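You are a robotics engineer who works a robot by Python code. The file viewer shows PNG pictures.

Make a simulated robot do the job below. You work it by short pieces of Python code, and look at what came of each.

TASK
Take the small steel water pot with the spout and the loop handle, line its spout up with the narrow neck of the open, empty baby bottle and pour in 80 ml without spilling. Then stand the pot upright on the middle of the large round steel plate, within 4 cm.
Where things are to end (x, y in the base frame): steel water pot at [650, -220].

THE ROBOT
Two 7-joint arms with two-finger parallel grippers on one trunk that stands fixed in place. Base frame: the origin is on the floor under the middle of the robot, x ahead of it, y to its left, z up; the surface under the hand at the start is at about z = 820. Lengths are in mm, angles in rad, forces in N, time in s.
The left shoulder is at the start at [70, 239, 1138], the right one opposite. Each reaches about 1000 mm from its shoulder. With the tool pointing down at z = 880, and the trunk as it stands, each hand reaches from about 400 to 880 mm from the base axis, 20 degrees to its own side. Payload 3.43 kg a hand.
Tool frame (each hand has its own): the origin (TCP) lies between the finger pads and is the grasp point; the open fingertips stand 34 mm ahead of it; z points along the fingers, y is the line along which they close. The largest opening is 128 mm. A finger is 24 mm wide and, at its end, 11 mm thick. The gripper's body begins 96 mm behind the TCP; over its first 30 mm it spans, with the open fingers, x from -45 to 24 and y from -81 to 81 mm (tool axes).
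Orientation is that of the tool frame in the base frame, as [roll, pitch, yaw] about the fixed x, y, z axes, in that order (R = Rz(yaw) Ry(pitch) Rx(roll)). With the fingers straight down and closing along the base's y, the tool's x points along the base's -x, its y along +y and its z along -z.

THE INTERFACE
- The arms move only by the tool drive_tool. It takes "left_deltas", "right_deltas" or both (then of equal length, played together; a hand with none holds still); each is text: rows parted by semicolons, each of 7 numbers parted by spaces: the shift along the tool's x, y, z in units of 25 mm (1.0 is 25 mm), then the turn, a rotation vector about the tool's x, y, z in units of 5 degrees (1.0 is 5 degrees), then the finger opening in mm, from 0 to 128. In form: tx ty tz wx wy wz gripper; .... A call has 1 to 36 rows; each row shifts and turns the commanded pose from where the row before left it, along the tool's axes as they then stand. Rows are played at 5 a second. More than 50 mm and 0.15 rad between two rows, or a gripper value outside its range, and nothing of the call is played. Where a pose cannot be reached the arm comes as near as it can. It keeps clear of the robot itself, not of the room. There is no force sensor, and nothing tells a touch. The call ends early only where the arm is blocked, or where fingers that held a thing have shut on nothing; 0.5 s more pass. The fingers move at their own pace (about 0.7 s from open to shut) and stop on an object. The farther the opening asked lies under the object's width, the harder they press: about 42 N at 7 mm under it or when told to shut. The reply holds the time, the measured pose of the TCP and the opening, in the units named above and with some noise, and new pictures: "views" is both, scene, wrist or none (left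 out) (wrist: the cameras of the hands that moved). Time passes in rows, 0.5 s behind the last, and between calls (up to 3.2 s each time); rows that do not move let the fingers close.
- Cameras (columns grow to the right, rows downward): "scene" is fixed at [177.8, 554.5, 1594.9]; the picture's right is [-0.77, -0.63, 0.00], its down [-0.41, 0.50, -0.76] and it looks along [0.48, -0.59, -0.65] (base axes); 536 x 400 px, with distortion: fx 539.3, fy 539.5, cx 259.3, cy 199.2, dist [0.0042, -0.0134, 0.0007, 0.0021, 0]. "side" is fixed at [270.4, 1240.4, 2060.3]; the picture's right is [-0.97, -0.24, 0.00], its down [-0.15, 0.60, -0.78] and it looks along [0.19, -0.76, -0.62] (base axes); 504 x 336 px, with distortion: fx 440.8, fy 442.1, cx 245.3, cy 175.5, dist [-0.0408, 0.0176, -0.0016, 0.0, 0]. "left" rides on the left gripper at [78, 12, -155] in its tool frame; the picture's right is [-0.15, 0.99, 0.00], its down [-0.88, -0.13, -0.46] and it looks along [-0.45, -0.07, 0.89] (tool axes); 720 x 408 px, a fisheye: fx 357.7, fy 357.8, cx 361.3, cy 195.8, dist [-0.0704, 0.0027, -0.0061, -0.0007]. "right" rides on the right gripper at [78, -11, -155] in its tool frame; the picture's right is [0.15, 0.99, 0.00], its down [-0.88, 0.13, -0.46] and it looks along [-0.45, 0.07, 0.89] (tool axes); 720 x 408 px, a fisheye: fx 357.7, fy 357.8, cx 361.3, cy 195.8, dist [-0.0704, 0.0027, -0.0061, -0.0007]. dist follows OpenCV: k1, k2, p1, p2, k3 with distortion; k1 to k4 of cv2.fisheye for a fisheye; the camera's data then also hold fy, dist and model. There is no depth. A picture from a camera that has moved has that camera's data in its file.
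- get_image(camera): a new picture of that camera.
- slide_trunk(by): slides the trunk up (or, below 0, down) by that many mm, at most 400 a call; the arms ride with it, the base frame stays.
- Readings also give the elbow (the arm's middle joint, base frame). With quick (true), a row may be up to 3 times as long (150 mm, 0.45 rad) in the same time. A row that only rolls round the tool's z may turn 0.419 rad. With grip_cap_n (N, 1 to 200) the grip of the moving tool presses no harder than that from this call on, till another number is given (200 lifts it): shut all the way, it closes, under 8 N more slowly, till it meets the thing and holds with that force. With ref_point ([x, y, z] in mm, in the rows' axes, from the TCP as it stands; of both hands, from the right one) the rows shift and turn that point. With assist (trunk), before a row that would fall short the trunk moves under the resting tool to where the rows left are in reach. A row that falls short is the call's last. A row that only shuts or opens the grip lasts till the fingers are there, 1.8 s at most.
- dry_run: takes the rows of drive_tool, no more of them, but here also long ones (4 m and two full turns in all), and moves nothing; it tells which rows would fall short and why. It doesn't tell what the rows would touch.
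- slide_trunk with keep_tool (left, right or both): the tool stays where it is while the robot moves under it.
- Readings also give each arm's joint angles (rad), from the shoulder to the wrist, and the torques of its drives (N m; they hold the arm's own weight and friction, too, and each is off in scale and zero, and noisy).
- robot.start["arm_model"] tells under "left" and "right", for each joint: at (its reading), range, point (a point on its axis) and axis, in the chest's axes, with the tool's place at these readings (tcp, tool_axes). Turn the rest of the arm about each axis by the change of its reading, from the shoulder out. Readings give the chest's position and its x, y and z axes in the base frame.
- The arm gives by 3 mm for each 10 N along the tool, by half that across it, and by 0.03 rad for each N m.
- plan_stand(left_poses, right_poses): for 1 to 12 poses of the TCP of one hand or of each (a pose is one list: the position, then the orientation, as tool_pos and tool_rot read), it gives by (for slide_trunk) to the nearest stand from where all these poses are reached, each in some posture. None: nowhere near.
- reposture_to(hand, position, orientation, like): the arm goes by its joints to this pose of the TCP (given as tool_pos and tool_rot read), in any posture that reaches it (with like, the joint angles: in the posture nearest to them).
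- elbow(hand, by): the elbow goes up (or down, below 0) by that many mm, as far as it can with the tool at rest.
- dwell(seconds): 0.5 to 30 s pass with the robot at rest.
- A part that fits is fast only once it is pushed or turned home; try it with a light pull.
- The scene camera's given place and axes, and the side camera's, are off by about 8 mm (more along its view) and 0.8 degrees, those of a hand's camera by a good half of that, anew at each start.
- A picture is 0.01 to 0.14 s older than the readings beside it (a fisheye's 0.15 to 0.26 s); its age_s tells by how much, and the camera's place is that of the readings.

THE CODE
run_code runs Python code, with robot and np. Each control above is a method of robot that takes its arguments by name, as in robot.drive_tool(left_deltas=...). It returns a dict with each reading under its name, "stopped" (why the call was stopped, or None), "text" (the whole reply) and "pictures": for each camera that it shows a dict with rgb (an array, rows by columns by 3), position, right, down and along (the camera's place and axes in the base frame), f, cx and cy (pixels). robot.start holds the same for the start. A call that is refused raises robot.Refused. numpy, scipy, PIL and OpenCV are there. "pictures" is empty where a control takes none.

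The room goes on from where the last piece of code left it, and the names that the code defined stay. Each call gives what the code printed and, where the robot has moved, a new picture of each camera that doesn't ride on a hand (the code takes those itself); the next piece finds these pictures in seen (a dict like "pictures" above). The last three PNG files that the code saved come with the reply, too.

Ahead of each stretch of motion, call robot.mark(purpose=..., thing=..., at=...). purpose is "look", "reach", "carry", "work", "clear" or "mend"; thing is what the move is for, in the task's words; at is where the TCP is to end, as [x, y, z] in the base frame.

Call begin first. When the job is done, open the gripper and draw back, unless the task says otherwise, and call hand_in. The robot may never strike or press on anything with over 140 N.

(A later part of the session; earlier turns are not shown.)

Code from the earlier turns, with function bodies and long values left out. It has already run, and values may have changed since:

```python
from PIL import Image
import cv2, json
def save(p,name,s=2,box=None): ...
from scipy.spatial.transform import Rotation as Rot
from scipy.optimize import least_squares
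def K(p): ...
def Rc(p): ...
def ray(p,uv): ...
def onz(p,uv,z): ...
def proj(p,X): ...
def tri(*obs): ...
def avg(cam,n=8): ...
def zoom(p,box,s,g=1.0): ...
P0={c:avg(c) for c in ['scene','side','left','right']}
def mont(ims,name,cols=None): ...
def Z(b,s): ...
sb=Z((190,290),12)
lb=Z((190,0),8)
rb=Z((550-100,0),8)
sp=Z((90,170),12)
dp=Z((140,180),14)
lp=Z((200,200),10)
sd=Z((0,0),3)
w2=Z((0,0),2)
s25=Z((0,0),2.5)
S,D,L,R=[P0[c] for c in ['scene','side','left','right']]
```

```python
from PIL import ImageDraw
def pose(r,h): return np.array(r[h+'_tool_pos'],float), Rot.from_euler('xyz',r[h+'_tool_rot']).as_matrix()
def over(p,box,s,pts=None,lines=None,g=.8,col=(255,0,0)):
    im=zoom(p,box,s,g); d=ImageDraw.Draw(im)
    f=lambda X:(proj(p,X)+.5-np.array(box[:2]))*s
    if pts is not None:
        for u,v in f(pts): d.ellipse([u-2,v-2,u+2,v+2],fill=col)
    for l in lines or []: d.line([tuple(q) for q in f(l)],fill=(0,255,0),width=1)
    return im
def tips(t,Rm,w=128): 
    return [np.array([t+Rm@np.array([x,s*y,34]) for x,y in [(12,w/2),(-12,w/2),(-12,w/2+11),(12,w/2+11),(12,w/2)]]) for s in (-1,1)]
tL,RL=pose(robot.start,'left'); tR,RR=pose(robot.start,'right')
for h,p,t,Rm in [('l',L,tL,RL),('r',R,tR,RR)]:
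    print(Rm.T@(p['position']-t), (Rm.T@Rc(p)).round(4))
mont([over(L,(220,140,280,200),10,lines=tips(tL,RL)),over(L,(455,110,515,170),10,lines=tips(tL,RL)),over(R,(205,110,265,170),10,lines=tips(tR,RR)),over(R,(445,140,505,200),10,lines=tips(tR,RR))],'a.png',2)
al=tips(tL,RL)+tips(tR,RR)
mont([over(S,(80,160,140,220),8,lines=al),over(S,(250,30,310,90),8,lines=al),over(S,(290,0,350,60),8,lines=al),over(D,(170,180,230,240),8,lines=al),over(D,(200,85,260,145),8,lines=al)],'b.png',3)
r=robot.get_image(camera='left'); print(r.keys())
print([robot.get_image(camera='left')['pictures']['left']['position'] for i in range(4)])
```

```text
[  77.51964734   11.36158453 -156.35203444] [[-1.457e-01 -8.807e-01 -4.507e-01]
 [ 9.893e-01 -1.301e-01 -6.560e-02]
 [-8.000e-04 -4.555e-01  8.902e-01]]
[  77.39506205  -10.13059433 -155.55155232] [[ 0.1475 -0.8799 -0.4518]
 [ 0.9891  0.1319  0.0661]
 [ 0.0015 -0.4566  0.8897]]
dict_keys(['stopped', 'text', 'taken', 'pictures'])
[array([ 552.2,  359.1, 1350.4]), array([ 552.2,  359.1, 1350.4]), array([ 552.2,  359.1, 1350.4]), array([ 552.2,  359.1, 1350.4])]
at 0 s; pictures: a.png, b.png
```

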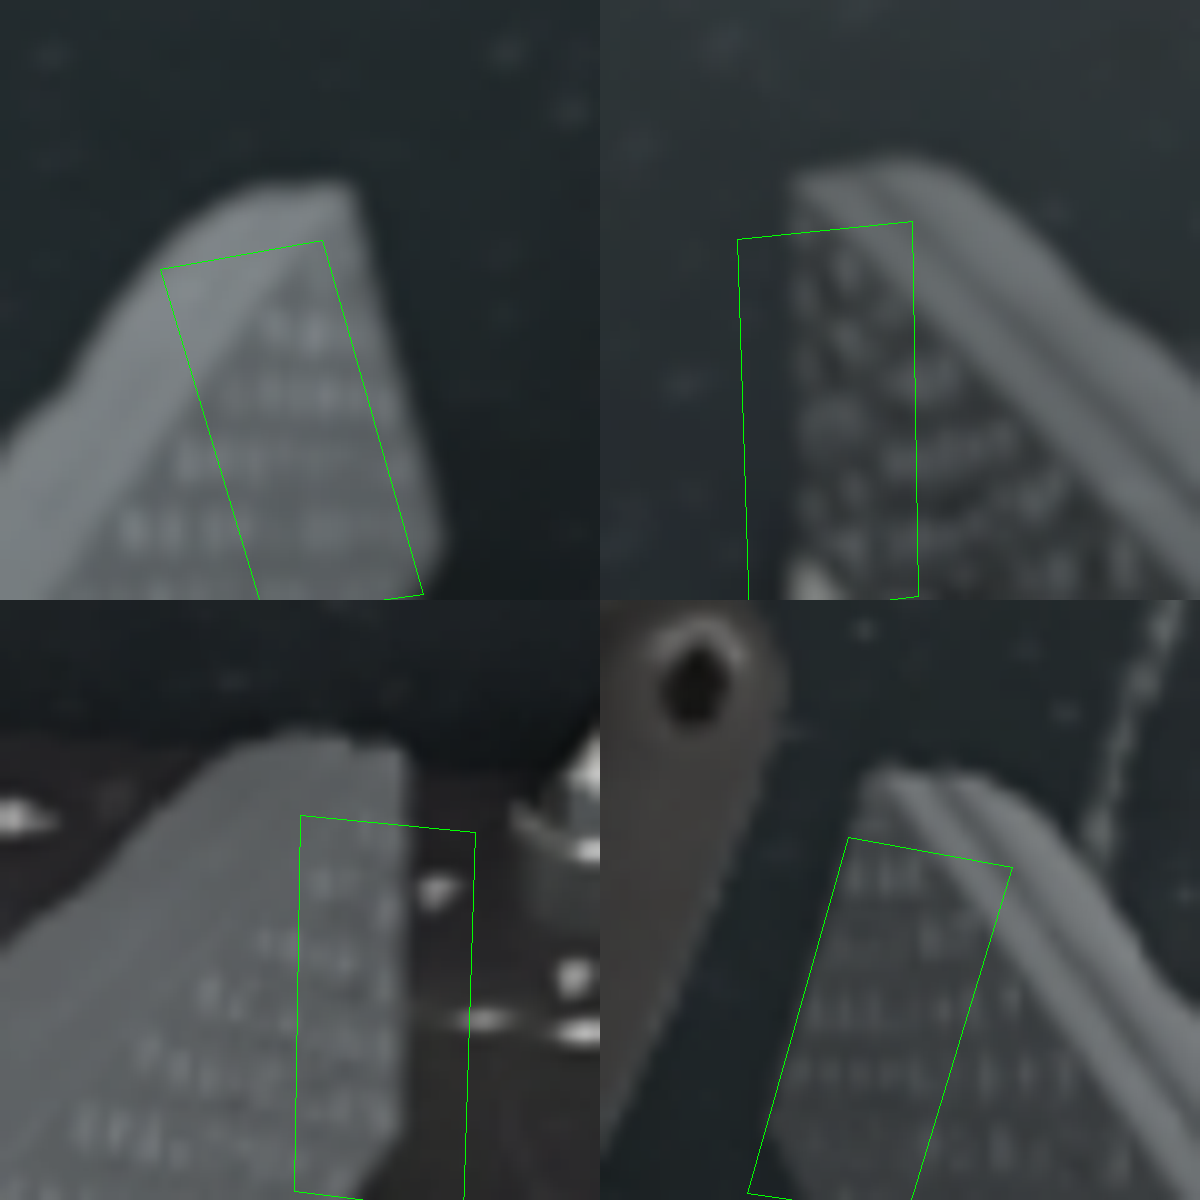

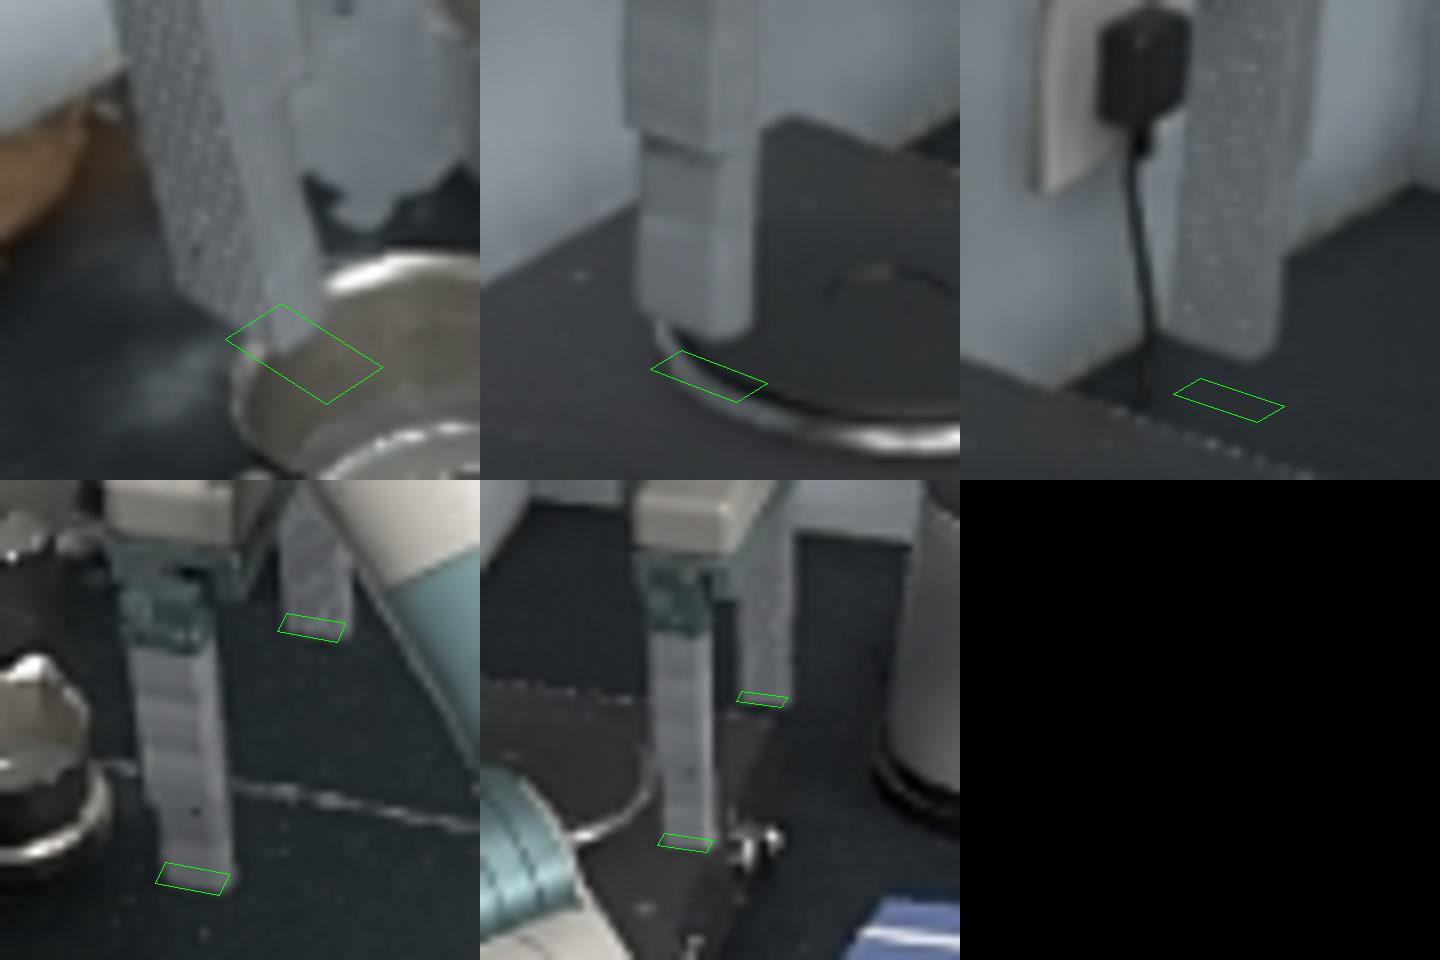

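```python
V={'S0':('scene',S),'D0':('side',D),'L0':('left',L),'R0':('right',R)}
OBS={ # name: [(view,uv,sigma)]
'h1':[('S0',sb(535,370),.4),('L0',lb(272,546),.4),('R0',rb(1000,392),.4)],
'h2':[('S0',sb(615,324),.4),('L0',lb(208,546),.4),('R0',rb(951,354),.4)],
'h3':[('S0',sb(347,298),.4),('L0',lb(337,671),.4),('R0',rb(1001,529),.4)],
'neck':[('S0',sb(448,370),1),('L0',lb(320,298),1),('R0',rb(1500,378),1)],
'bot':[('S0',sb(472,825),1.5),('L0',lb(515,270),1.5),('R0',rb(1228,315),1.5),('D0',sd(746,768),1.5)],
'spout':[('S0',sp(745,268),.7),('D0',dp(490,312),.7)],
'handle':[('S0',sp(185,670),1),('D0',dp(335,615),1),('L0',lp(745,485),1)],
'teat':[('D0',sd(394,806),.7),('L0',w2(813,490),.7),('R0',w2(1233,489),.7)],
'panhole':[('S0',s25(582,446),.7),('L0',w2(270,430),.7),('R0',w2(908,295),.7)],
't1':[('S0',s25(838,376),.6),('L0',w2(131,391),.6),('R0',w2(463,151),.6),('D0',sd(721,479),.6)],
't2':[('S0',s25(1010,457),.6),('L0',w2(92,246),.6),('D0',sd(839,494),.6)],
't3':[('S0',s25(1106,368),.6),('L0',w2(39,279),.6),('D0',sd(861,430),.6)],
't4':[('S0',s25(938,297),.6),('L0',w2(74,404),.6),('R0',w2(272,141),.6),('D0',sd(752,412),.6)],
}
TL=lambda *x:tL+RL@np.array(x); TR=lambda *x:tR+RR@np.array(x)
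KN=[('L0',Z((220,140),10)(355,180),TL(12,-64,34),1.5),('L0',Z((220,140),10)(450,545),TL(-12,-64,34),1.5),('L0',Z((455,110),10)(190,178),TL(12,64,34),1.5),
('R0',Z((205,110),10)(410,148),TR(12,-64,34),1.5),('R0',Z((205,110),10)(405,525),TR(-12,-64,34),1.5),('R0',Z((445,140),10)(268,163),TR(12,64,34),1.5),('R0',Z((445,140),10)(168,525),TR(-12,64,34),1.5),
('S0',Z((80,160),8)(177,290),TL(-12,-64,34),1),('S0',Z((80,160),8)(280,355),TL(12,-64,34),1),
('S0',Z((290,0),8)(1166-960,335),TR(-12,-64,34),1),('S0',Z((290,0),8)(1252-960,364),TR(12,-64,34),1),('S0',Z((250,30),8)(754-480,328),TR(12,64,34),1),
('D0',Z((170,180),8)(198,880-480),TL(0,69.5,34),.7),('D0',Z((170,180),8)(317,629-480),TL(0,-69.5,34),.7),('D0',Z((200,85),8)(690-480,843-480),TR(0,69.5,34),.7),('D0',Z((200,85),8)(766-480,700-480),TR(0,-69.5,34),.7)]
CAMS=['scene','side','left','right']; CAL={c:np.zeros(6) for c in CAMS}; VC={}
def corr(p,x):
    q=dict(p); M=Rc(p); q['position']=p['position']+M@x[:3]; M=M@Rot.from_rotvec(x[3:]).as_matrix()
    q['right'],q['down'],q['along']=M.T; return q
def cv_(v): return corr(V[v][1],CAL[V[v][0]]+VC.get(v,0))
PLANE=set(); PT={}; ZC=820.
def BA(verbose=True):
    global ZC
    names=list(OBS); hv=[v for v in V if V[v][0] in('left','right')]
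    X0=[PT[n] if n in PT else tri(*[(cv_(v),uv) for v,uv,s in OBS[n]])[0] for n in names]
    sc=np.array([1,1,1,.001,.001,.001])
    x0=np.concatenate([CAL[c]/sc for c in CAMS]+[np.zeros(6*len(hv)),[ZC],np.ravel(X0)])
    byv={v:[(i,uv,s) for i,n in enumerate(names) for vv,uv,s in OBS[n] if vv==v] for v in V}
    def unp(x):
        cal={c:x[6*i:6*i+6]*sc for i,c in enumerate(CAMS)}; vc={v:x[24+6*i:30+6*i]*sc for i,v in enumerate(hv)}
        k=24+6*len(hv); return cal,vc,x[k],x[k+1:].reshape(-1,3)
    def f(x,rep=False):
        cal,vc,zc,X=unp(x); r=[]
        for c in CAMS:
            k=1 if c in('scene','side') else .55
            r.append(cal[c]/(k*np.array([6,6,10,.011,.011,.011])))
        for v in hv: r.append(vc[v]/np.array([.5,.5,.5,.0015,.0015,.0015]))
        for v in V:
            q=corr(V[v][1],cal[V[v][0]]+vc.get(v,0)); o=byv[v]
            if o:
                e=proj(q,X[[a[0] for a in o]])-np.array([a[1] for a in o]); r.append((e/np.array([a[2] for a in o])[:,None]).ravel())
                if rep: print(v,len(o),'rms',np.sqrt((e**2).mean()).round(2),[(names[a[0]],ee.round(1)) for a,ee in zip(o,e) if abs(ee).max()>1.3])
            kn=[k for k in KN if k[0]==v]
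            if kn:
                e=proj(q,[k[2] for k in kn])-np.array([k[1] for k in kn]); r.append((e/np.array([k[3] for k in kn])[:,None]).ravel())
                if rep: print('  known',e.round(1).tolist())
        r.append([(X[i,2]-zc)/.3 for i,n in enumerate(names) if n in PLANE]+[(zc-820)/5])
        return np.concatenate(r)
    s=least_squares(f,x0,loss='soft_l1',f_scale=2)
    cal,vc,ZC,X=unp(s.x); CAL.update(cal); VC.update(vc); PT.update(dict(zip(names,X)))
    f(s.x,verbose)
    for c in CAMS: print(c,CAL[c][:3].round(1),np.degrees(CAL[c][3:]).round(2))
    print('zc',ZC)
BA()
for n in PT: print(n,PT[n].round(1))
def ortho(p,x0,x1,y0,y1,z,res=1.):
    xs=np.arange(x1,x0,-res);ys=np.arange(y1,y0,-res); Y,X=np.meshgrid(ys,xs)
    uv=proj(p,np.stack([X.ravel(),Y.ravel(),np.full(X.size,z)],1)).reshape(*X.shape,2).astype(np.float32)
    return cv2.remap(np.asarray(p['rgb'],np.float32),uv[...,0],uv[...,1],cv2.INTER_CUBIC)
def toim(a,g=.6): return Image.fromarray((255*(np.clip(a,0,255)/255)**g).astype(np.uint8))
mont([toim(ortho(cv_(v),450,1100,-400,500,820)) for v in ['S0','D0','L0','R0']],'a.png',2)
```

```text
S0 12 rms 0.37 []
  known [[-0.5, 0.1], [-0.6, 0.4], [0.1, 0.2], [0.1, 0.2], [0.2, -0.1]]
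D0 8 rms 0.56 [('bot', array([-0.2,  1.8]))]
  known [[0.1, -0.1], [0.1, -0.1], [-0.0, 0.0], [-0.0, -0.1]]
L0 12 rms 0.32 []
  known [[-0.5, 0.8], [0.1, 0.3], [-0.8, -0.1]]
R0 9 rms 0.22 []
  known [[0.5, -0.3], [-0.0, 1.4], [0.1, -1.0], [-0.3, -0.2]]
scene [ 0.5 -0.  14.6] [-0.54  0.27 -0.39]
side [ 0.8  0.2 -0.4] [ 0.   -0.11  0.17]
left [-0.7  3.3  2.3] [ 0.09 -0.41  0.14]
right [0.7 2.2 7.8] [-0.48  0.09  0.19]
zc 820.0
h1 [567.4 136.5 822.8]
h2 [563.8 122.6 822.2]
h3 [596.2 144.2 822.3]
neck [526.7 195.2 921.6]
bot [525.8 196.8 823.7]
spout [863.7  45.5 890.3]
handle [862.3 163.7 885.4]
teat [900.  377.1 863.3]
panhole [751.1 -69.  913.6]
t1 [ 709.9 -387.7  824.2]
t2 [ 521.7 -383.8  823.3]
t3 [ 514.9 -563.5  825.8]
t4 [ 702.8 -570.8  826. ]
at 0 s; pictures: a.png
```

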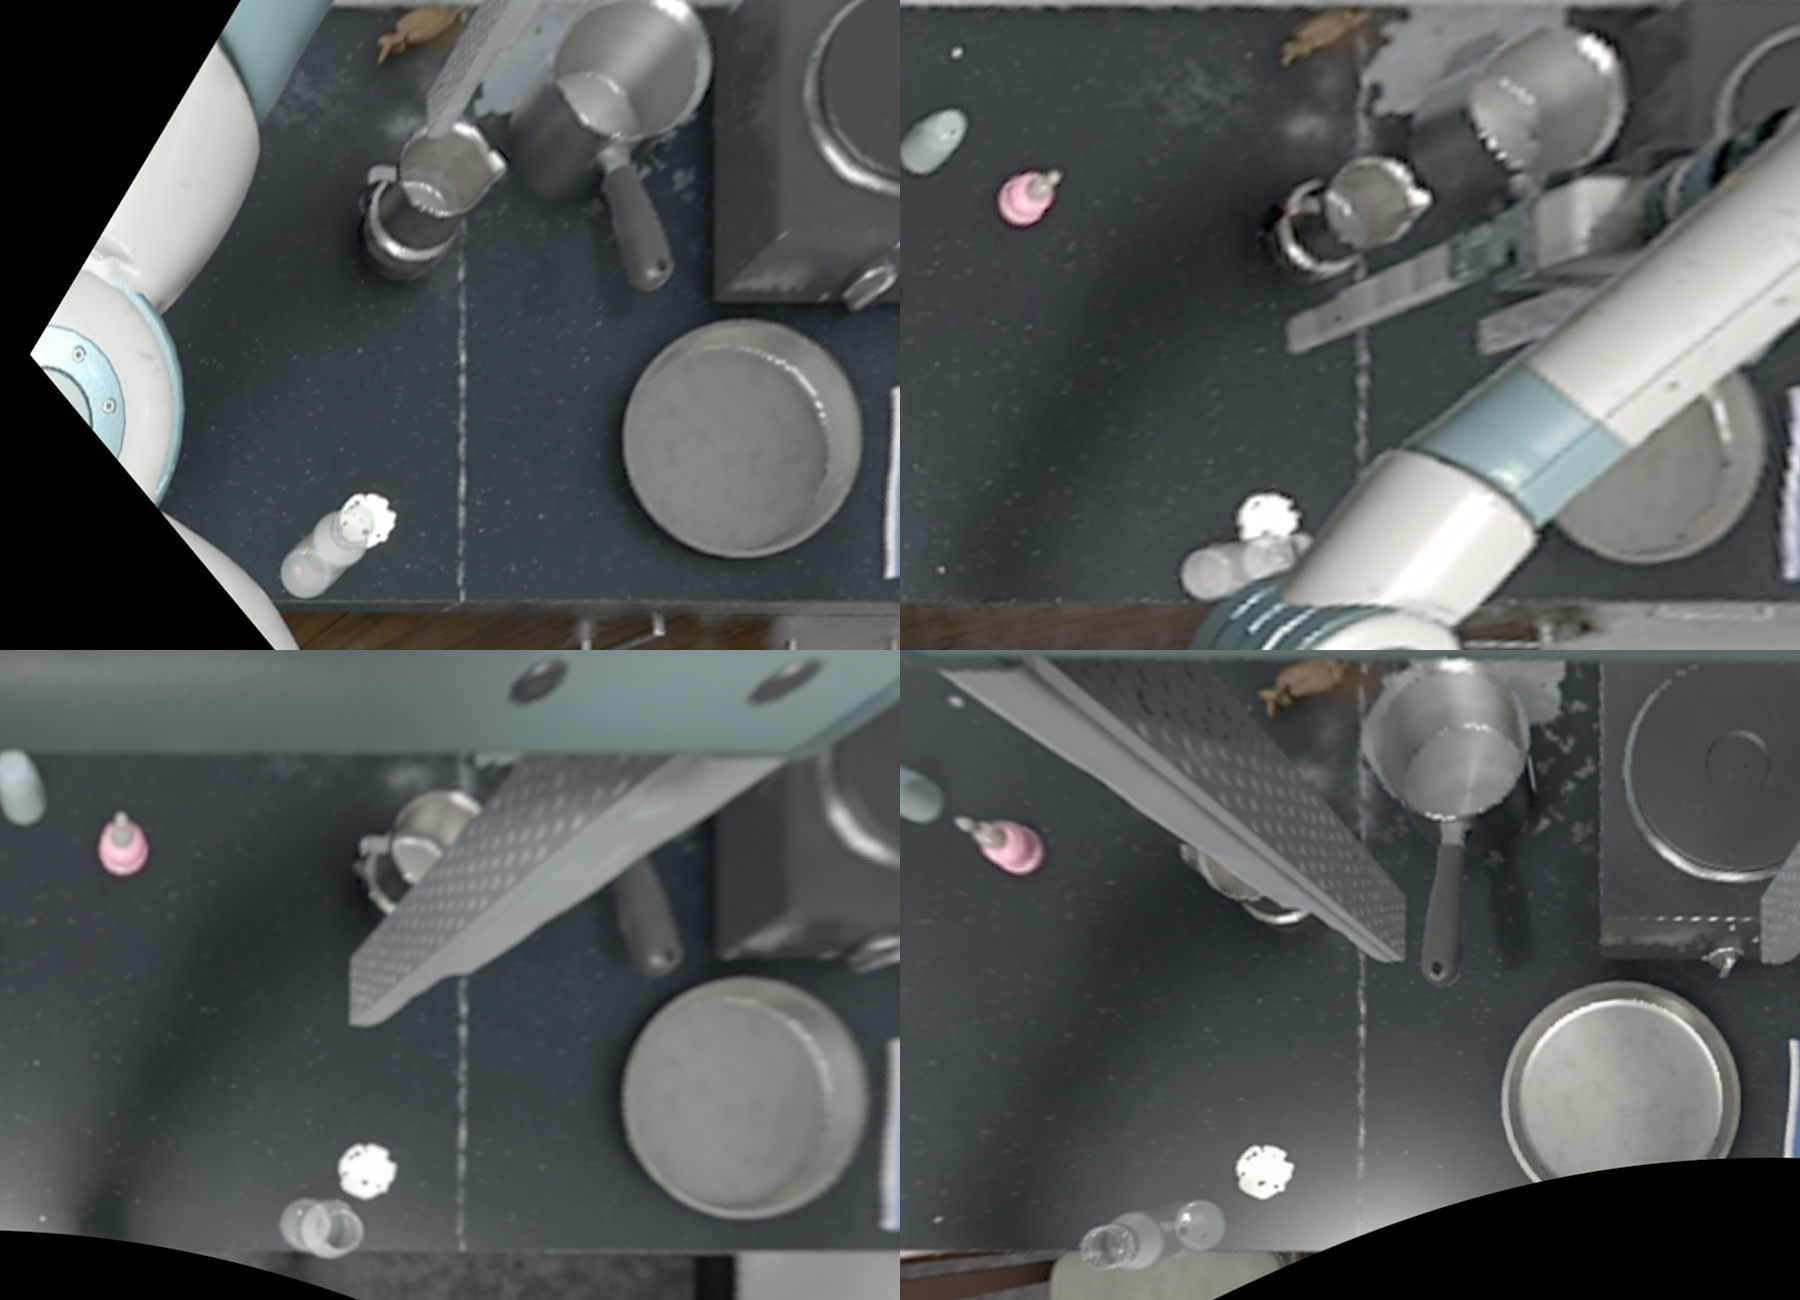

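```python
def circ(c,r,n=73,Rm=np.eye(3)):
    a=np.linspace(0,2*np.pi,n); return np.array(c)+(np.stack([r*np.cos(a),r*np.sin(a),0*a],1))@Rm.T
def fitcirc(obs,x0,fix={}):
    def f(x):
        x=x.copy()
        r=[(x[k]-v)*10 for k,v in fix.items()]
        for v,uv in obs:
            X=onz(cv_(v),uv,x[2]); r.append(np.hypot(*(X[:2]-x[:2]))-x[3])
        return r
    s=least_squares(f,np.array(x0,float)); return s.x.round(1),s.fun.round(1)
rim=[('S0',sp(*q)) for q in [(232,470),(250,530),(330,595),(480,625),(600,598),(700,525),(750,440),(380,300),(480,262),(560,262)]]+[('D0',dp(*q)) for q in [(272,450),(300,510),(400,548),(520,520),(575,430),(330,365),(390,338)]]+[('L0',lp(*q)) for q in [(440,340),(520,375),(600,470),(628,600),(570,700),(450,745),(350,725),(275,675)]]
print(fitcirc(rim,[863,99,895,40]))
c=fitcirc(rim,[863,99,895,40])[0]
ls=[circ(c[:3],c[3]),circ([c[0],c[1],850],39),circ([c[0],c[1],842],47),circ([c[0],c[1],822],42)]
mont([over(cv_('S0'),(95,180,170,255),10,lines=ls,g=.55),over(cv_('D0'),(150,192,194,236),17,lines=ls,g=.55),over(cv_('L0'),(210,205,285,280),10,lines=ls,g=.55),over(cv_('R0'),(490,170,565,245),10,lines=ls,g=.55)],'a.png',2)
```

```text
(array([861. , 100.6, 892.6,  43. ]), array([-1.3, -1.2, -0.5,  1.7,  1.5, -1.4, -2.3, -1.7,  0.9, -0.2, -0.5,
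       -1.1,  0.2,  0.9, -2. ,  0.5,  1.5,  0.7,  2.1,  0.5, -0.7, -0.7,
        1.7,  1.8, -0.3]))
at 0 s; pictures: a.png
```

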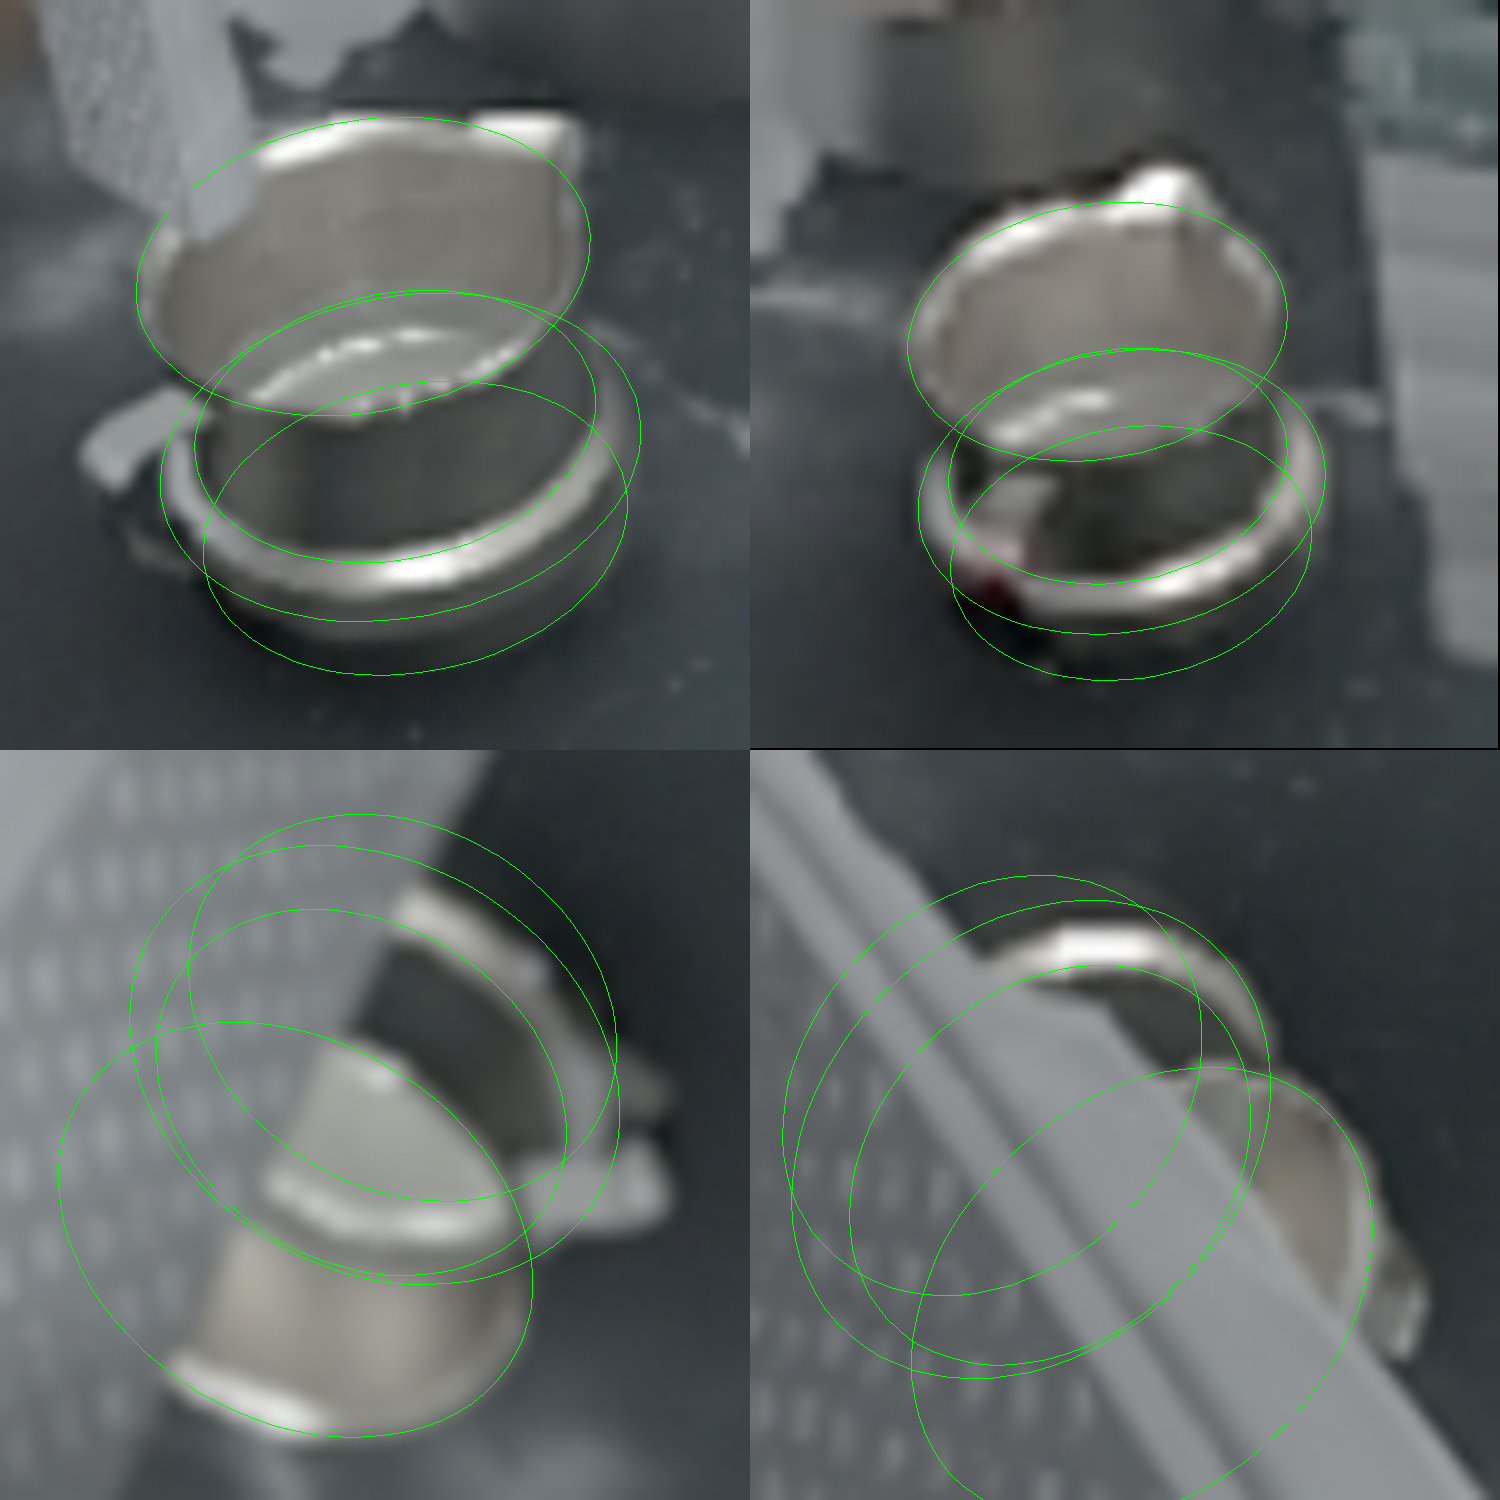

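```python
from scipy.spatial.transform import Slerp, RotationSpline
from scipy.interpolate import CubicSpline
print('plate',fitcirc([('S0',s25(*q)) for q in [(656,475),(925,487),(785,394),(800,570)]]+[('R0',w2(*q)) for q in [(531,90),(864,90),(697,247)]]+[('L0',w2(*q)) for q in [(119,295),(257,340),(172,213),(211,421)]],[650,-220,845,115]))
def Rtool(head,pitch,up=True):
    h,a=np.radians([head,pitch]); z=np.array([np.cos(h)*np.cos(a),np.sin(h)*np.cos(a),-np.sin(a)]); x=np.array([np.cos(h)*np.sin(a),np.sin(h)*np.sin(a),np.cos(a)])*(1 if up else -1)
    return np.stack([x,np.cross(z,x),z],1)
def rpy(M): return Rot.from_matrix(M).as_euler('xyz').tolist()
CMD={'left':(tL.copy(),RL.copy()),'right':(tR.copy(),RR.copy())}
def rows(start,path,grip,check=True):
    t,M=start; out=[]; g=np.broadcast_to(grip,len(path))
    for (t2,M2),gg in zip(path,g):
        d=M.T@(t2-t); w=Rot.from_matrix(M.T@M2).as_rotvec()
        if check: assert np.linalg.norm(d)<49.5 and np.linalg.norm(w)<.149,(d,w)
        out.append(' '.join('%.5f'%v for v in [*(d/25),*(np.degrees(w)/5)])+' %.1f'%gg); t,M=t2,M2
    return '; '.join(out)
def ease(n,k=.25):
    u=(np.arange(n)+.5)/n; v=np.sin(np.pi/2*np.minimum(1,np.minimum(u,1-u)/k)); return np.minimum(1,np.cumsum(v)/v.sum())
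def spl(wps,n,ts=None):
    P=np.array([w[0] for w in wps],float); Rs=Rot.from_matrix([w[1] for w in wps])
    if ts is None:
        d=[max(np.linalg.norm(P[i+1]-P[i])/40,(Rs[i].inv()*Rs[i+1]).magnitude()/.14) for i in range(len(P)-1)]; ts=np.r_[0,np.cumsum(d)]/np.sum(d)
    cs=CubicSpline(ts,P,bc_type='natural'); sl=Slerp(ts,Rs)
    return [(cs(u),sl(min(u,ts[-1])).as_matrix()) for u in ease(n)]
POT=np.array([861,100.6,892.6]); Rg=Rtool(-70,20); G=np.array([861,100.6,870]); PRE=G-100*Rg[:,2]
path=spl([CMD['left'],(PRE,Rg)],24)+spl([(PRE,Rg),(G,Rg)],6)
r=robot.dry_run(left_deltas=rows(CMD['left'],path,128)); print(r)
```

```text
plate (array([ 648.4, -220.1,  840.1,  115.5]), array([-0.9, -0.5,  1.8,  0.7, -1.2, -1.2, -0.6,  0.5,  1.7,  0. , -0.2]))
{'stopped': None, 'text': 'every row is in reach', 'every row is in reach': '', 'pictures': {}}
at 0 s; pictures: scene, side
```

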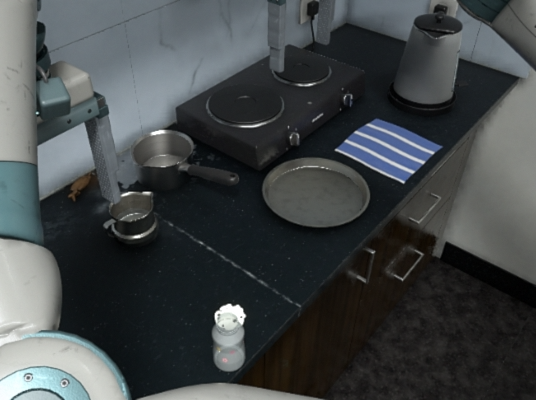

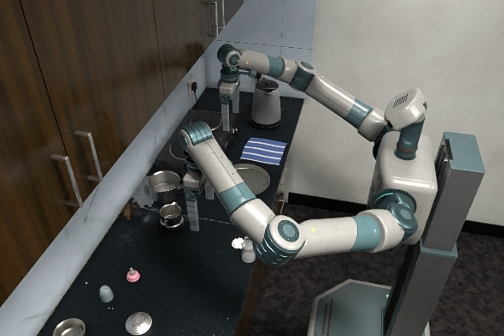

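```python
AM=robot.start['arm_model']; CH=(np.array(robot.start['chest position']),np.array(robot.start['chest axes']).T)
def fk(h,q,ch=None):
    ch=ch or CH; m=AM[h]; A=np.eye(3); b=np.zeros(3); pts=[]; axs=[]
    for i in range(7):
        p=np.array(m['point'][i]); a=np.array(m['axis'][i]); a=a/np.linalg.norm(a)
        pts.append(A@p+b); axs.append(A@a); Q=Rot.from_rotvec(a*(q[i]-m['at'][i])).as_matrix()
        b=A@(p-Q@p)+b; A=A@Q
    W=lambda x:ch[0]+ch[1]@x
    return W(A@np.array(m['tcp'])+b), ch[1]@A@np.array(m['tool_axes']).T, np.array([W(p) for p in pts]), np.array([ch[1]@a for a in axs])
def ik(h,q,t,M,ch=None):
    q=np.array(q,float); rg=np.array(AM[h]['range'])
    for it in range(60):
        t0,M0,pts,axs=fk(h,q,ch); e=np.r_[(t-t0)/300,Rot.from_matrix(M@M0.T).as_rotvec()]
        if np.linalg.norm(e)<1e-4: break
        J=np.r_[np.cross(axs,t0-pts).T/300,axs.T]
        q=np.clip(q+J.T@np.linalg.solve(J@J.T+1e-3*np.eye(6),e),rg[:,0],rg[:,1])
    return q,np.linalg.norm(e)
def segd(p,a,b):
    u=np.clip((p-a)@(b-a)/((b-a)@(b-a)),0,1); return np.linalg.norm(a+u*(b-a)-p)
BOT=np.array([526.5,195.5,921.6])
def sim(h,q,path,ev=3,ch=None):
    for i,(t,M) in enumerate(path):
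        q,e=ik(h,q,t,M,ch); pts=fk(h,q,ch)[2]
        if i%ev==ev-1 or i==len(path)-1: print(i,t.round(),q.round(2),round(e,3),'el',pts[3].round(),'wr',pts[5].round(),'dB',round(min(segd(BOT,pts[3],pts[5]),segd(BOT,pts[1],pts[3]))))
    return q
q=robot.start['left_joint angles']; print(fk('left',q)[:2])
q=sim('left',q,path)
def Rpot(head,tilt): return Rot.from_euler('ZY',[head,tilt],degrees=True).as_matrix()
Rrel=Rpot(-90,0).T@Rg; tipT=Rg.T@(np.array([861,47,892])-G)
def pourpose(tip,head,tilt):
    M=Rpot(head,tilt)@Rrel; return np.array(tip)-M@tipT,M
for hd in (-90,-110):
    print('heading',hd)
    p1=spl([(G,Rg),(G+[-30,10,90],Rg),pourpose(BOT+[0,10,60],hd,15)],18)
    p2=[pourpose(BOT+[0,6,10],hd,a) for a in range(20,81,10)]
    p3=[pourpose(BOT+[0,6,90-a],hd,a) for a in range(70,-1,-10)]
    p4=spl([p3[-1],(np.array([650,-220,940]),Rtool(-55,20)),(np.array([650,-220,872]),Rtool(-55,20))],18)
    qq=q
    for p in (p1,p2,p3,p4): qq=sim('left',qq,p); print()
```

```text
(array([ 623.90725146,  346.80973627, 1198.08860997]), array([[-1.00003854e+00, -8.38032283e-04,  2.88931298e-03],
       [-8.44527334e-04,  9.99999722e-01,  9.49516507e-04],
       [-2.88991279e-03,  9.48810923e-04, -1.00003892e+00]]))
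2 [ 641.  339. 1177.] [ 1.96  0.74 -1.48  1.29  1.85 -1.98  0.74] 0.0 el [ 382.  503. 1271.] wr [ 651.  355. 1413.] dB 448
5 [ 668.  317. 1137.] [ 1.87  0.7  -1.47  1.15  1.96 -1.91  0.9 ] 0.0 el [ 402.  490. 1244.] wr [ 696.  374. 1365.] dB 427
8 [ 699.  292. 1093.] [ 1.76  0.67 -1.45  1.02  2.07 -1.8   1.07] 0.0 el [ 419.  480. 1209.] wr [ 733.  396. 1302.] dB 401
11 [ 729.  268. 1049.] [ 1.64  0.65 -1.41  0.93  2.18 -1.66  1.23] 0.0 el [ 429.  473. 1170.] wr [ 756.  415. 1232.] dB 372
14 [ 760.  244. 1005.] [ 1.52  0.64 -1.37  0.88  2.28 -1.49  1.39] 0.0 el [ 432.  469. 1127.] wr [ 766.  424. 1157.] dB 337
17 [790. 220. 961.] [ 1.39  0.63 -1.32  0.88  2.38 -1.28  1.54] 0.0 el [ 430.  467. 1082.] wr [ 765.  422. 1080.] dB 302
20 [817. 198. 921.] [ 1.27  0.62 -1.28  0.9   2.46 -1.06  1.66] 0.0 el [ 425.  461. 1041.] wr [ 757.  407. 1012.] dB 268
23 [829. 189. 904.] [ 1.23  0.6  -1.26  0.9   2.49 -0.96  1.71] 0.0 el [ 422.  456. 1024.] wr [753. 397. 985.] dB 253
26 [845. 145. 887.] [ 1.22  0.5  -1.27  0.82  2.48 -0.94  1.69] 0.0 el [ 441.  418. 1016.] wr [769. 353. 968.] dB 215
29 [861. 101. 870.] [ 1.22  0.38 -1.27  0.69  2.48 -0.93  1.65] 0.0 el [ 458.  370. 1009.] wr [785. 309. 951.] dB 174
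heading -90
2 [850. 104. 914.] [ 1.27  0.47 -1.3   0.87  2.46 -0.87  1.77] 0.0 el [ 451.  405. 1029.] wr [774. 312. 994.] dB 203
5 [814. 118. 982.] [ 1.37  0.63 -1.37  1.16  2.4  -0.78  1.98] 0.0 el [ 430.  464. 1072.] wr [ 738.  324. 1068.] dB 252
8 [ 750.  148. 1010.] [ 1.46  0.81 -1.46  1.47  2.32 -0.71  2.16] 0.0 el [ 387.  527. 1107.] wr [ 675.  348. 1111.] dB 281
11 [ 667.  190. 1008.] [ 1.52  1.02 -1.54  1.76  2.22 -0.65  2.28] 0.0 el [ 322.  587. 1126.] wr [ 591.  383. 1121.] dB 281
14 [574. 238. 987.] [ 1.53  1.25 -1.6   2.03  2.13 -0.64  2.33] 0.0 el [ 236.  635. 1132.] wr [ 498.  423. 1113.] dB 299
17 [527. 263. 974.] [ 1.52  1.37 -1.62  2.14  2.09 -0.64  2.32] 0.0 el [ 186.  652. 1133.] wr [ 451.  443. 1106.] dB 318

2 [526. 257. 949.] [ 1.7   1.23 -1.71  2.24  1.56 -0.94  2.8 ] 0.0 el [ 244.  631. 1158.] wr [ 451.  364. 1145.] dB 290
5 [526. 241. 974.] [ 1.71  0.92 -1.56  2.29  1.39 -1.56  3.  ] 0.059 el [ 353.  559. 1180.] wr [ 451.  236. 1198.] dB 289
6 [526. 232. 981.] [ 1.45  0.76 -1.23  2.28  1.31 -1.98  3.  ] 0.057 el [ 401.  512. 1111.] wr [ 451.  189. 1200.] dB 280

2 [526. 253. 989.] [ 1.24  1.06 -0.95  2.26  1.48 -1.5   2.88] 0.0 el [ 295.  601. 1082.] wr [ 451.  325. 1200.] dB 316
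5 [526. 259. 989.] [ 0.92  1.28 -0.81  2.16  1.83 -0.93  2.57] 0.0 el [ 198.  643. 1070.] wr [ 451.  428. 1136.] dB 325
7 [526. 255. 990.] [ 0.67  1.32 -0.72  2.09  2.28 -0.68  2.17] 0.0 el [ 168.  649. 1055.] wr [ 451.  463. 1070.] dB 316

2 [ 546.  179. 1005.] [ 0.88  1.17 -0.88  2.17  1.9  -0.6   2.59] 0.0 el [ 230.  624. 1035.] wr [ 464.  386. 1086.] dB 259
5 [ 584.   32. 1031.] [ 0.66  0.32 -0.29  2.17  1.16 -1.38  3.  ] 0.003 el [347. 365. 836.] wr [ 490.  233. 1112.] dB 152
8 [ 618.  -96. 1036.] [ 0.7  -0.03 -0.39  2.04  0.79 -1.45  3.  ] 0.0 el [370. 215. 833.] wr [ 512.   99. 1117.] dB 106
11 [ 641. -185. 1006.] [ 0.68 -0.17 -0.51  1.86  0.57 -1.31  3.  ] 0.0 el [357. 150. 832.] wr [ 523.    3. 1087.] dB 147
14 [ 650. -221.  928.] [ 0.57 -0.2  -0.57  1.74  0.45 -1.11  2.95] 0.0 el [318. 135. 804.] wr [ 523.  -40. 1009.] dB 183
17 [ 650. -220.  872.] [ 0.5  -0.17 -0.59  1.68  0.47 -0.99  2.89] 0.0 el [295. 147. 785.] wr [523. -38. 953.] dB 189

heading -110
2 [850. 104. 912.] [ 1.26  0.47 -1.3   0.86  2.46 -0.87  1.77] 0.0 el [ 451.  404. 1028.] wr [775. 312. 993.] dB 202
5 [817. 117. 978.] [ 1.36  0.6  -1.35  1.11  2.42 -0.83  1.93] 0.0 el [ 434.  455. 1067.] wr [ 747.  326. 1064.] dB 250
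8 [ 757.  146. 1007.] [ 1.42  0.75 -1.39  1.32  2.39 -0.88  1.99] 0.0 el [ 404.  506. 1094.] wr [ 706.  354. 1106.] dB 286
11 [ 679.  188. 1005.] [ 1.43  0.92 -1.4   1.55  2.37 -0.93  1.99] 0.0 el [ 352.  561. 1104.] wr [ 645.  392. 1118.] dB 302
14 [591. 235. 986.] [ 1.4   1.12 -1.41  1.77  2.36 -0.98  1.94] 0.0 el [ 284.  610. 1108.] wr [ 574.  434. 1112.] dB 309
17 [546. 260. 974.] [ 1.38  1.22 -1.42  1.86  2.36 -1.01  1.89] 0.0 el [ 247.  629. 1110.] wr [ 537.  455. 1106.] dB 319

2 [545. 253. 949.] [ 1.56  1.16 -1.54  2.04  1.85 -1.06  2.24] 0.0 el [ 271.  619. 1138.] wr [ 511.  380. 1145.] dB 291
5 [540. 238. 974.] [ 1.76  0.96 -1.63  2.24  1.44 -1.4   2.64] 0.0 el [ 337.  572. 1189.] wr [ 467.  260. 1198.] dB 290
6 [537. 231. 981.] [ 1.81  0.86 -1.67  2.28  1.36 -1.54  2.74] 0.0 el [ 366.  543. 1207.] wr [ 451.  216. 1200.] dB 289

2 [544. 250. 989.] [ 1.69  1.11 -1.54  2.1   1.74 -1.2   2.39] 0.0 el [ 289.  608. 1167.] wr [ 497.  343. 1200.] dB 317
5 [546. 256. 989.] [ 1.48  1.21 -1.46  1.9   2.27 -1.03  1.98] 0.0 el [ 252.  628. 1126.] wr [ 533.  440. 1136.] dB 325
7 [545. 252. 990.] [ 1.29  1.21 -1.4   1.79  2.66 -1.01  1.72] 0.0 el [ 245.  629. 1095.] wr [ 545.  474. 1070.] dB 316

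2 [ 562.  177. 1005.] [ 1.35  1.12 -1.43  1.89  2.56 -0.78  1.91] 0.0 el [ 283.  610. 1097.] wr [ 547.  398. 1086.] dB 261
5 [ 594.   30. 1030.] [ 1.6   0.84 -1.69  1.98  2.24 -0.33  2.4 ] 0.0 el [ 379.  538. 1144.] wr [ 549.  247. 1111.] dB 198
8 [ 623.  -97. 1035.] [ 2.01  0.4  -2.24  1.93  2.22  0.24  2.79] 0.0 el [ 445.  382. 1292.] wr [ 547.  112. 1116.] dB 213
11 [ 642. -186. 1005.] [ 2.07  0.05 -2.4   1.83  2.57  0.52  2.76] 0.0 el [ 459.  238. 1322.] wr [ 538.   10. 1086.] dB 247
14 [ 650. -221.  927.] [ 1.96 -0.14 -2.49  1.74  2.75  0.71  2.71] 0.0 el [ 470.  161. 1275.] wr [ 523.  -40. 1008.] dB 240
17 [ 650. -220.  872.] [ 1.84 -0.15 -2.52  1.68  2.71  0.76  2.7 ] 0.0 el [ 482.  155. 1227.] wr [523. -38. 953.] dB 210
at 0 s; pictures: none, as the robot has not moved
```

```python
LAST={}
def go(h,path,grip,**kw):
    r=robot.drive_tool(**{h+'_deltas':rows(CMD[h],path,grip)},**kw); CMD[h]=path[-1]; LAST.update(r)
    t,M=pose(r,h); print('t',r['clock'],'stop',r['stopped'],'pos',t,'err',(t-path[-1][0]).round(1),np.degrees(Rot.from_matrix(M@path[-1][1].T).as_rotvec()).round(2),'w',r[h+'_gripper_width'])
    print(' q',r[h+'_joint angles'],'tq',r[h+'_joint torques'],'el',r[h+'_elbow'],'chest',r['chest position'])
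    return r
PRE=G-105*Rg[:,2]+[0,0,20]
robot.mark(purpose='reach',thing='small steel water pot',at=G.tolist())
r=go('left',spl([CMD['left'],(PRE,Rg)],22),128); r1=r
print(r['text'])
V['L1']=('left',avg('left')); V['S1']=('scene',avg('scene')); V['D1']=('side',avg('side'))
over(cv_('L1'),(0,0,720,408),2.2,lines=ls,g=.7).save('a.png')
zoom(V['L1'][1],(260,60,460,260),6,.6).save('b.png')
```

```text
t 5.6 stop None pos [826.  193.4 927.6] err [-1.3  0.1  1.7] [-0.1  -0.11 -0.17] w 128.0
 q [1.243, 0.642, -1.232, 0.984, 2.445, -0.953, 1.78] tq [31.69, 3.97, 5.06, 1.45, 0.53, 0.55, -0.11] el [414.6, 469.8, 1031.0] chest [5.7, 0.1, 1139.2]
clock: 5.6
left_tool_pos: [826.0, 193.4, 927.6]
left_tool_rot: [-3.138, -1.224, -1.228]
left_gripper_width: 128.0
left_joint angles: [1.243, 0.642, -1.232, 0.984, 2.445, -0.953, 1.78]
left_joint torques: [31.69, 3.97, 5.06, 1.45, 0.53, 0.55, -0.11]
left_elbow: [414.6, 469.8, 1031.0]
right_tool_pos: [694.0, -197.9, 1179.2]
right_tool_rot: [-3.141, -0.002, 3.14]
right_gripper_width: 128.0
right_joint angles: [1.906, 0.429, -1.381, 1.143, -1.417, 1.99, -2.365]
right_joint torques: [28.05, -0.38, 7.4, -2.28, 0.09, 0.12, -0.06]
right_elbow: [447.8, -387.3, 1276.4]
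left joints allow a turn about the tool's z of: [4.887, -1.396]
trunk travel left (down, up): [-619.0, 321.0]
chest position: [5.7, 0.1, 1139.2]
chest axes: [[1.0, 0.0, -0.005], [0.0, 1.0, -0.0006], [0.005, 0.0006, 1.0]]
at 6 s; pictures: scene, side, a.png, b.png
```

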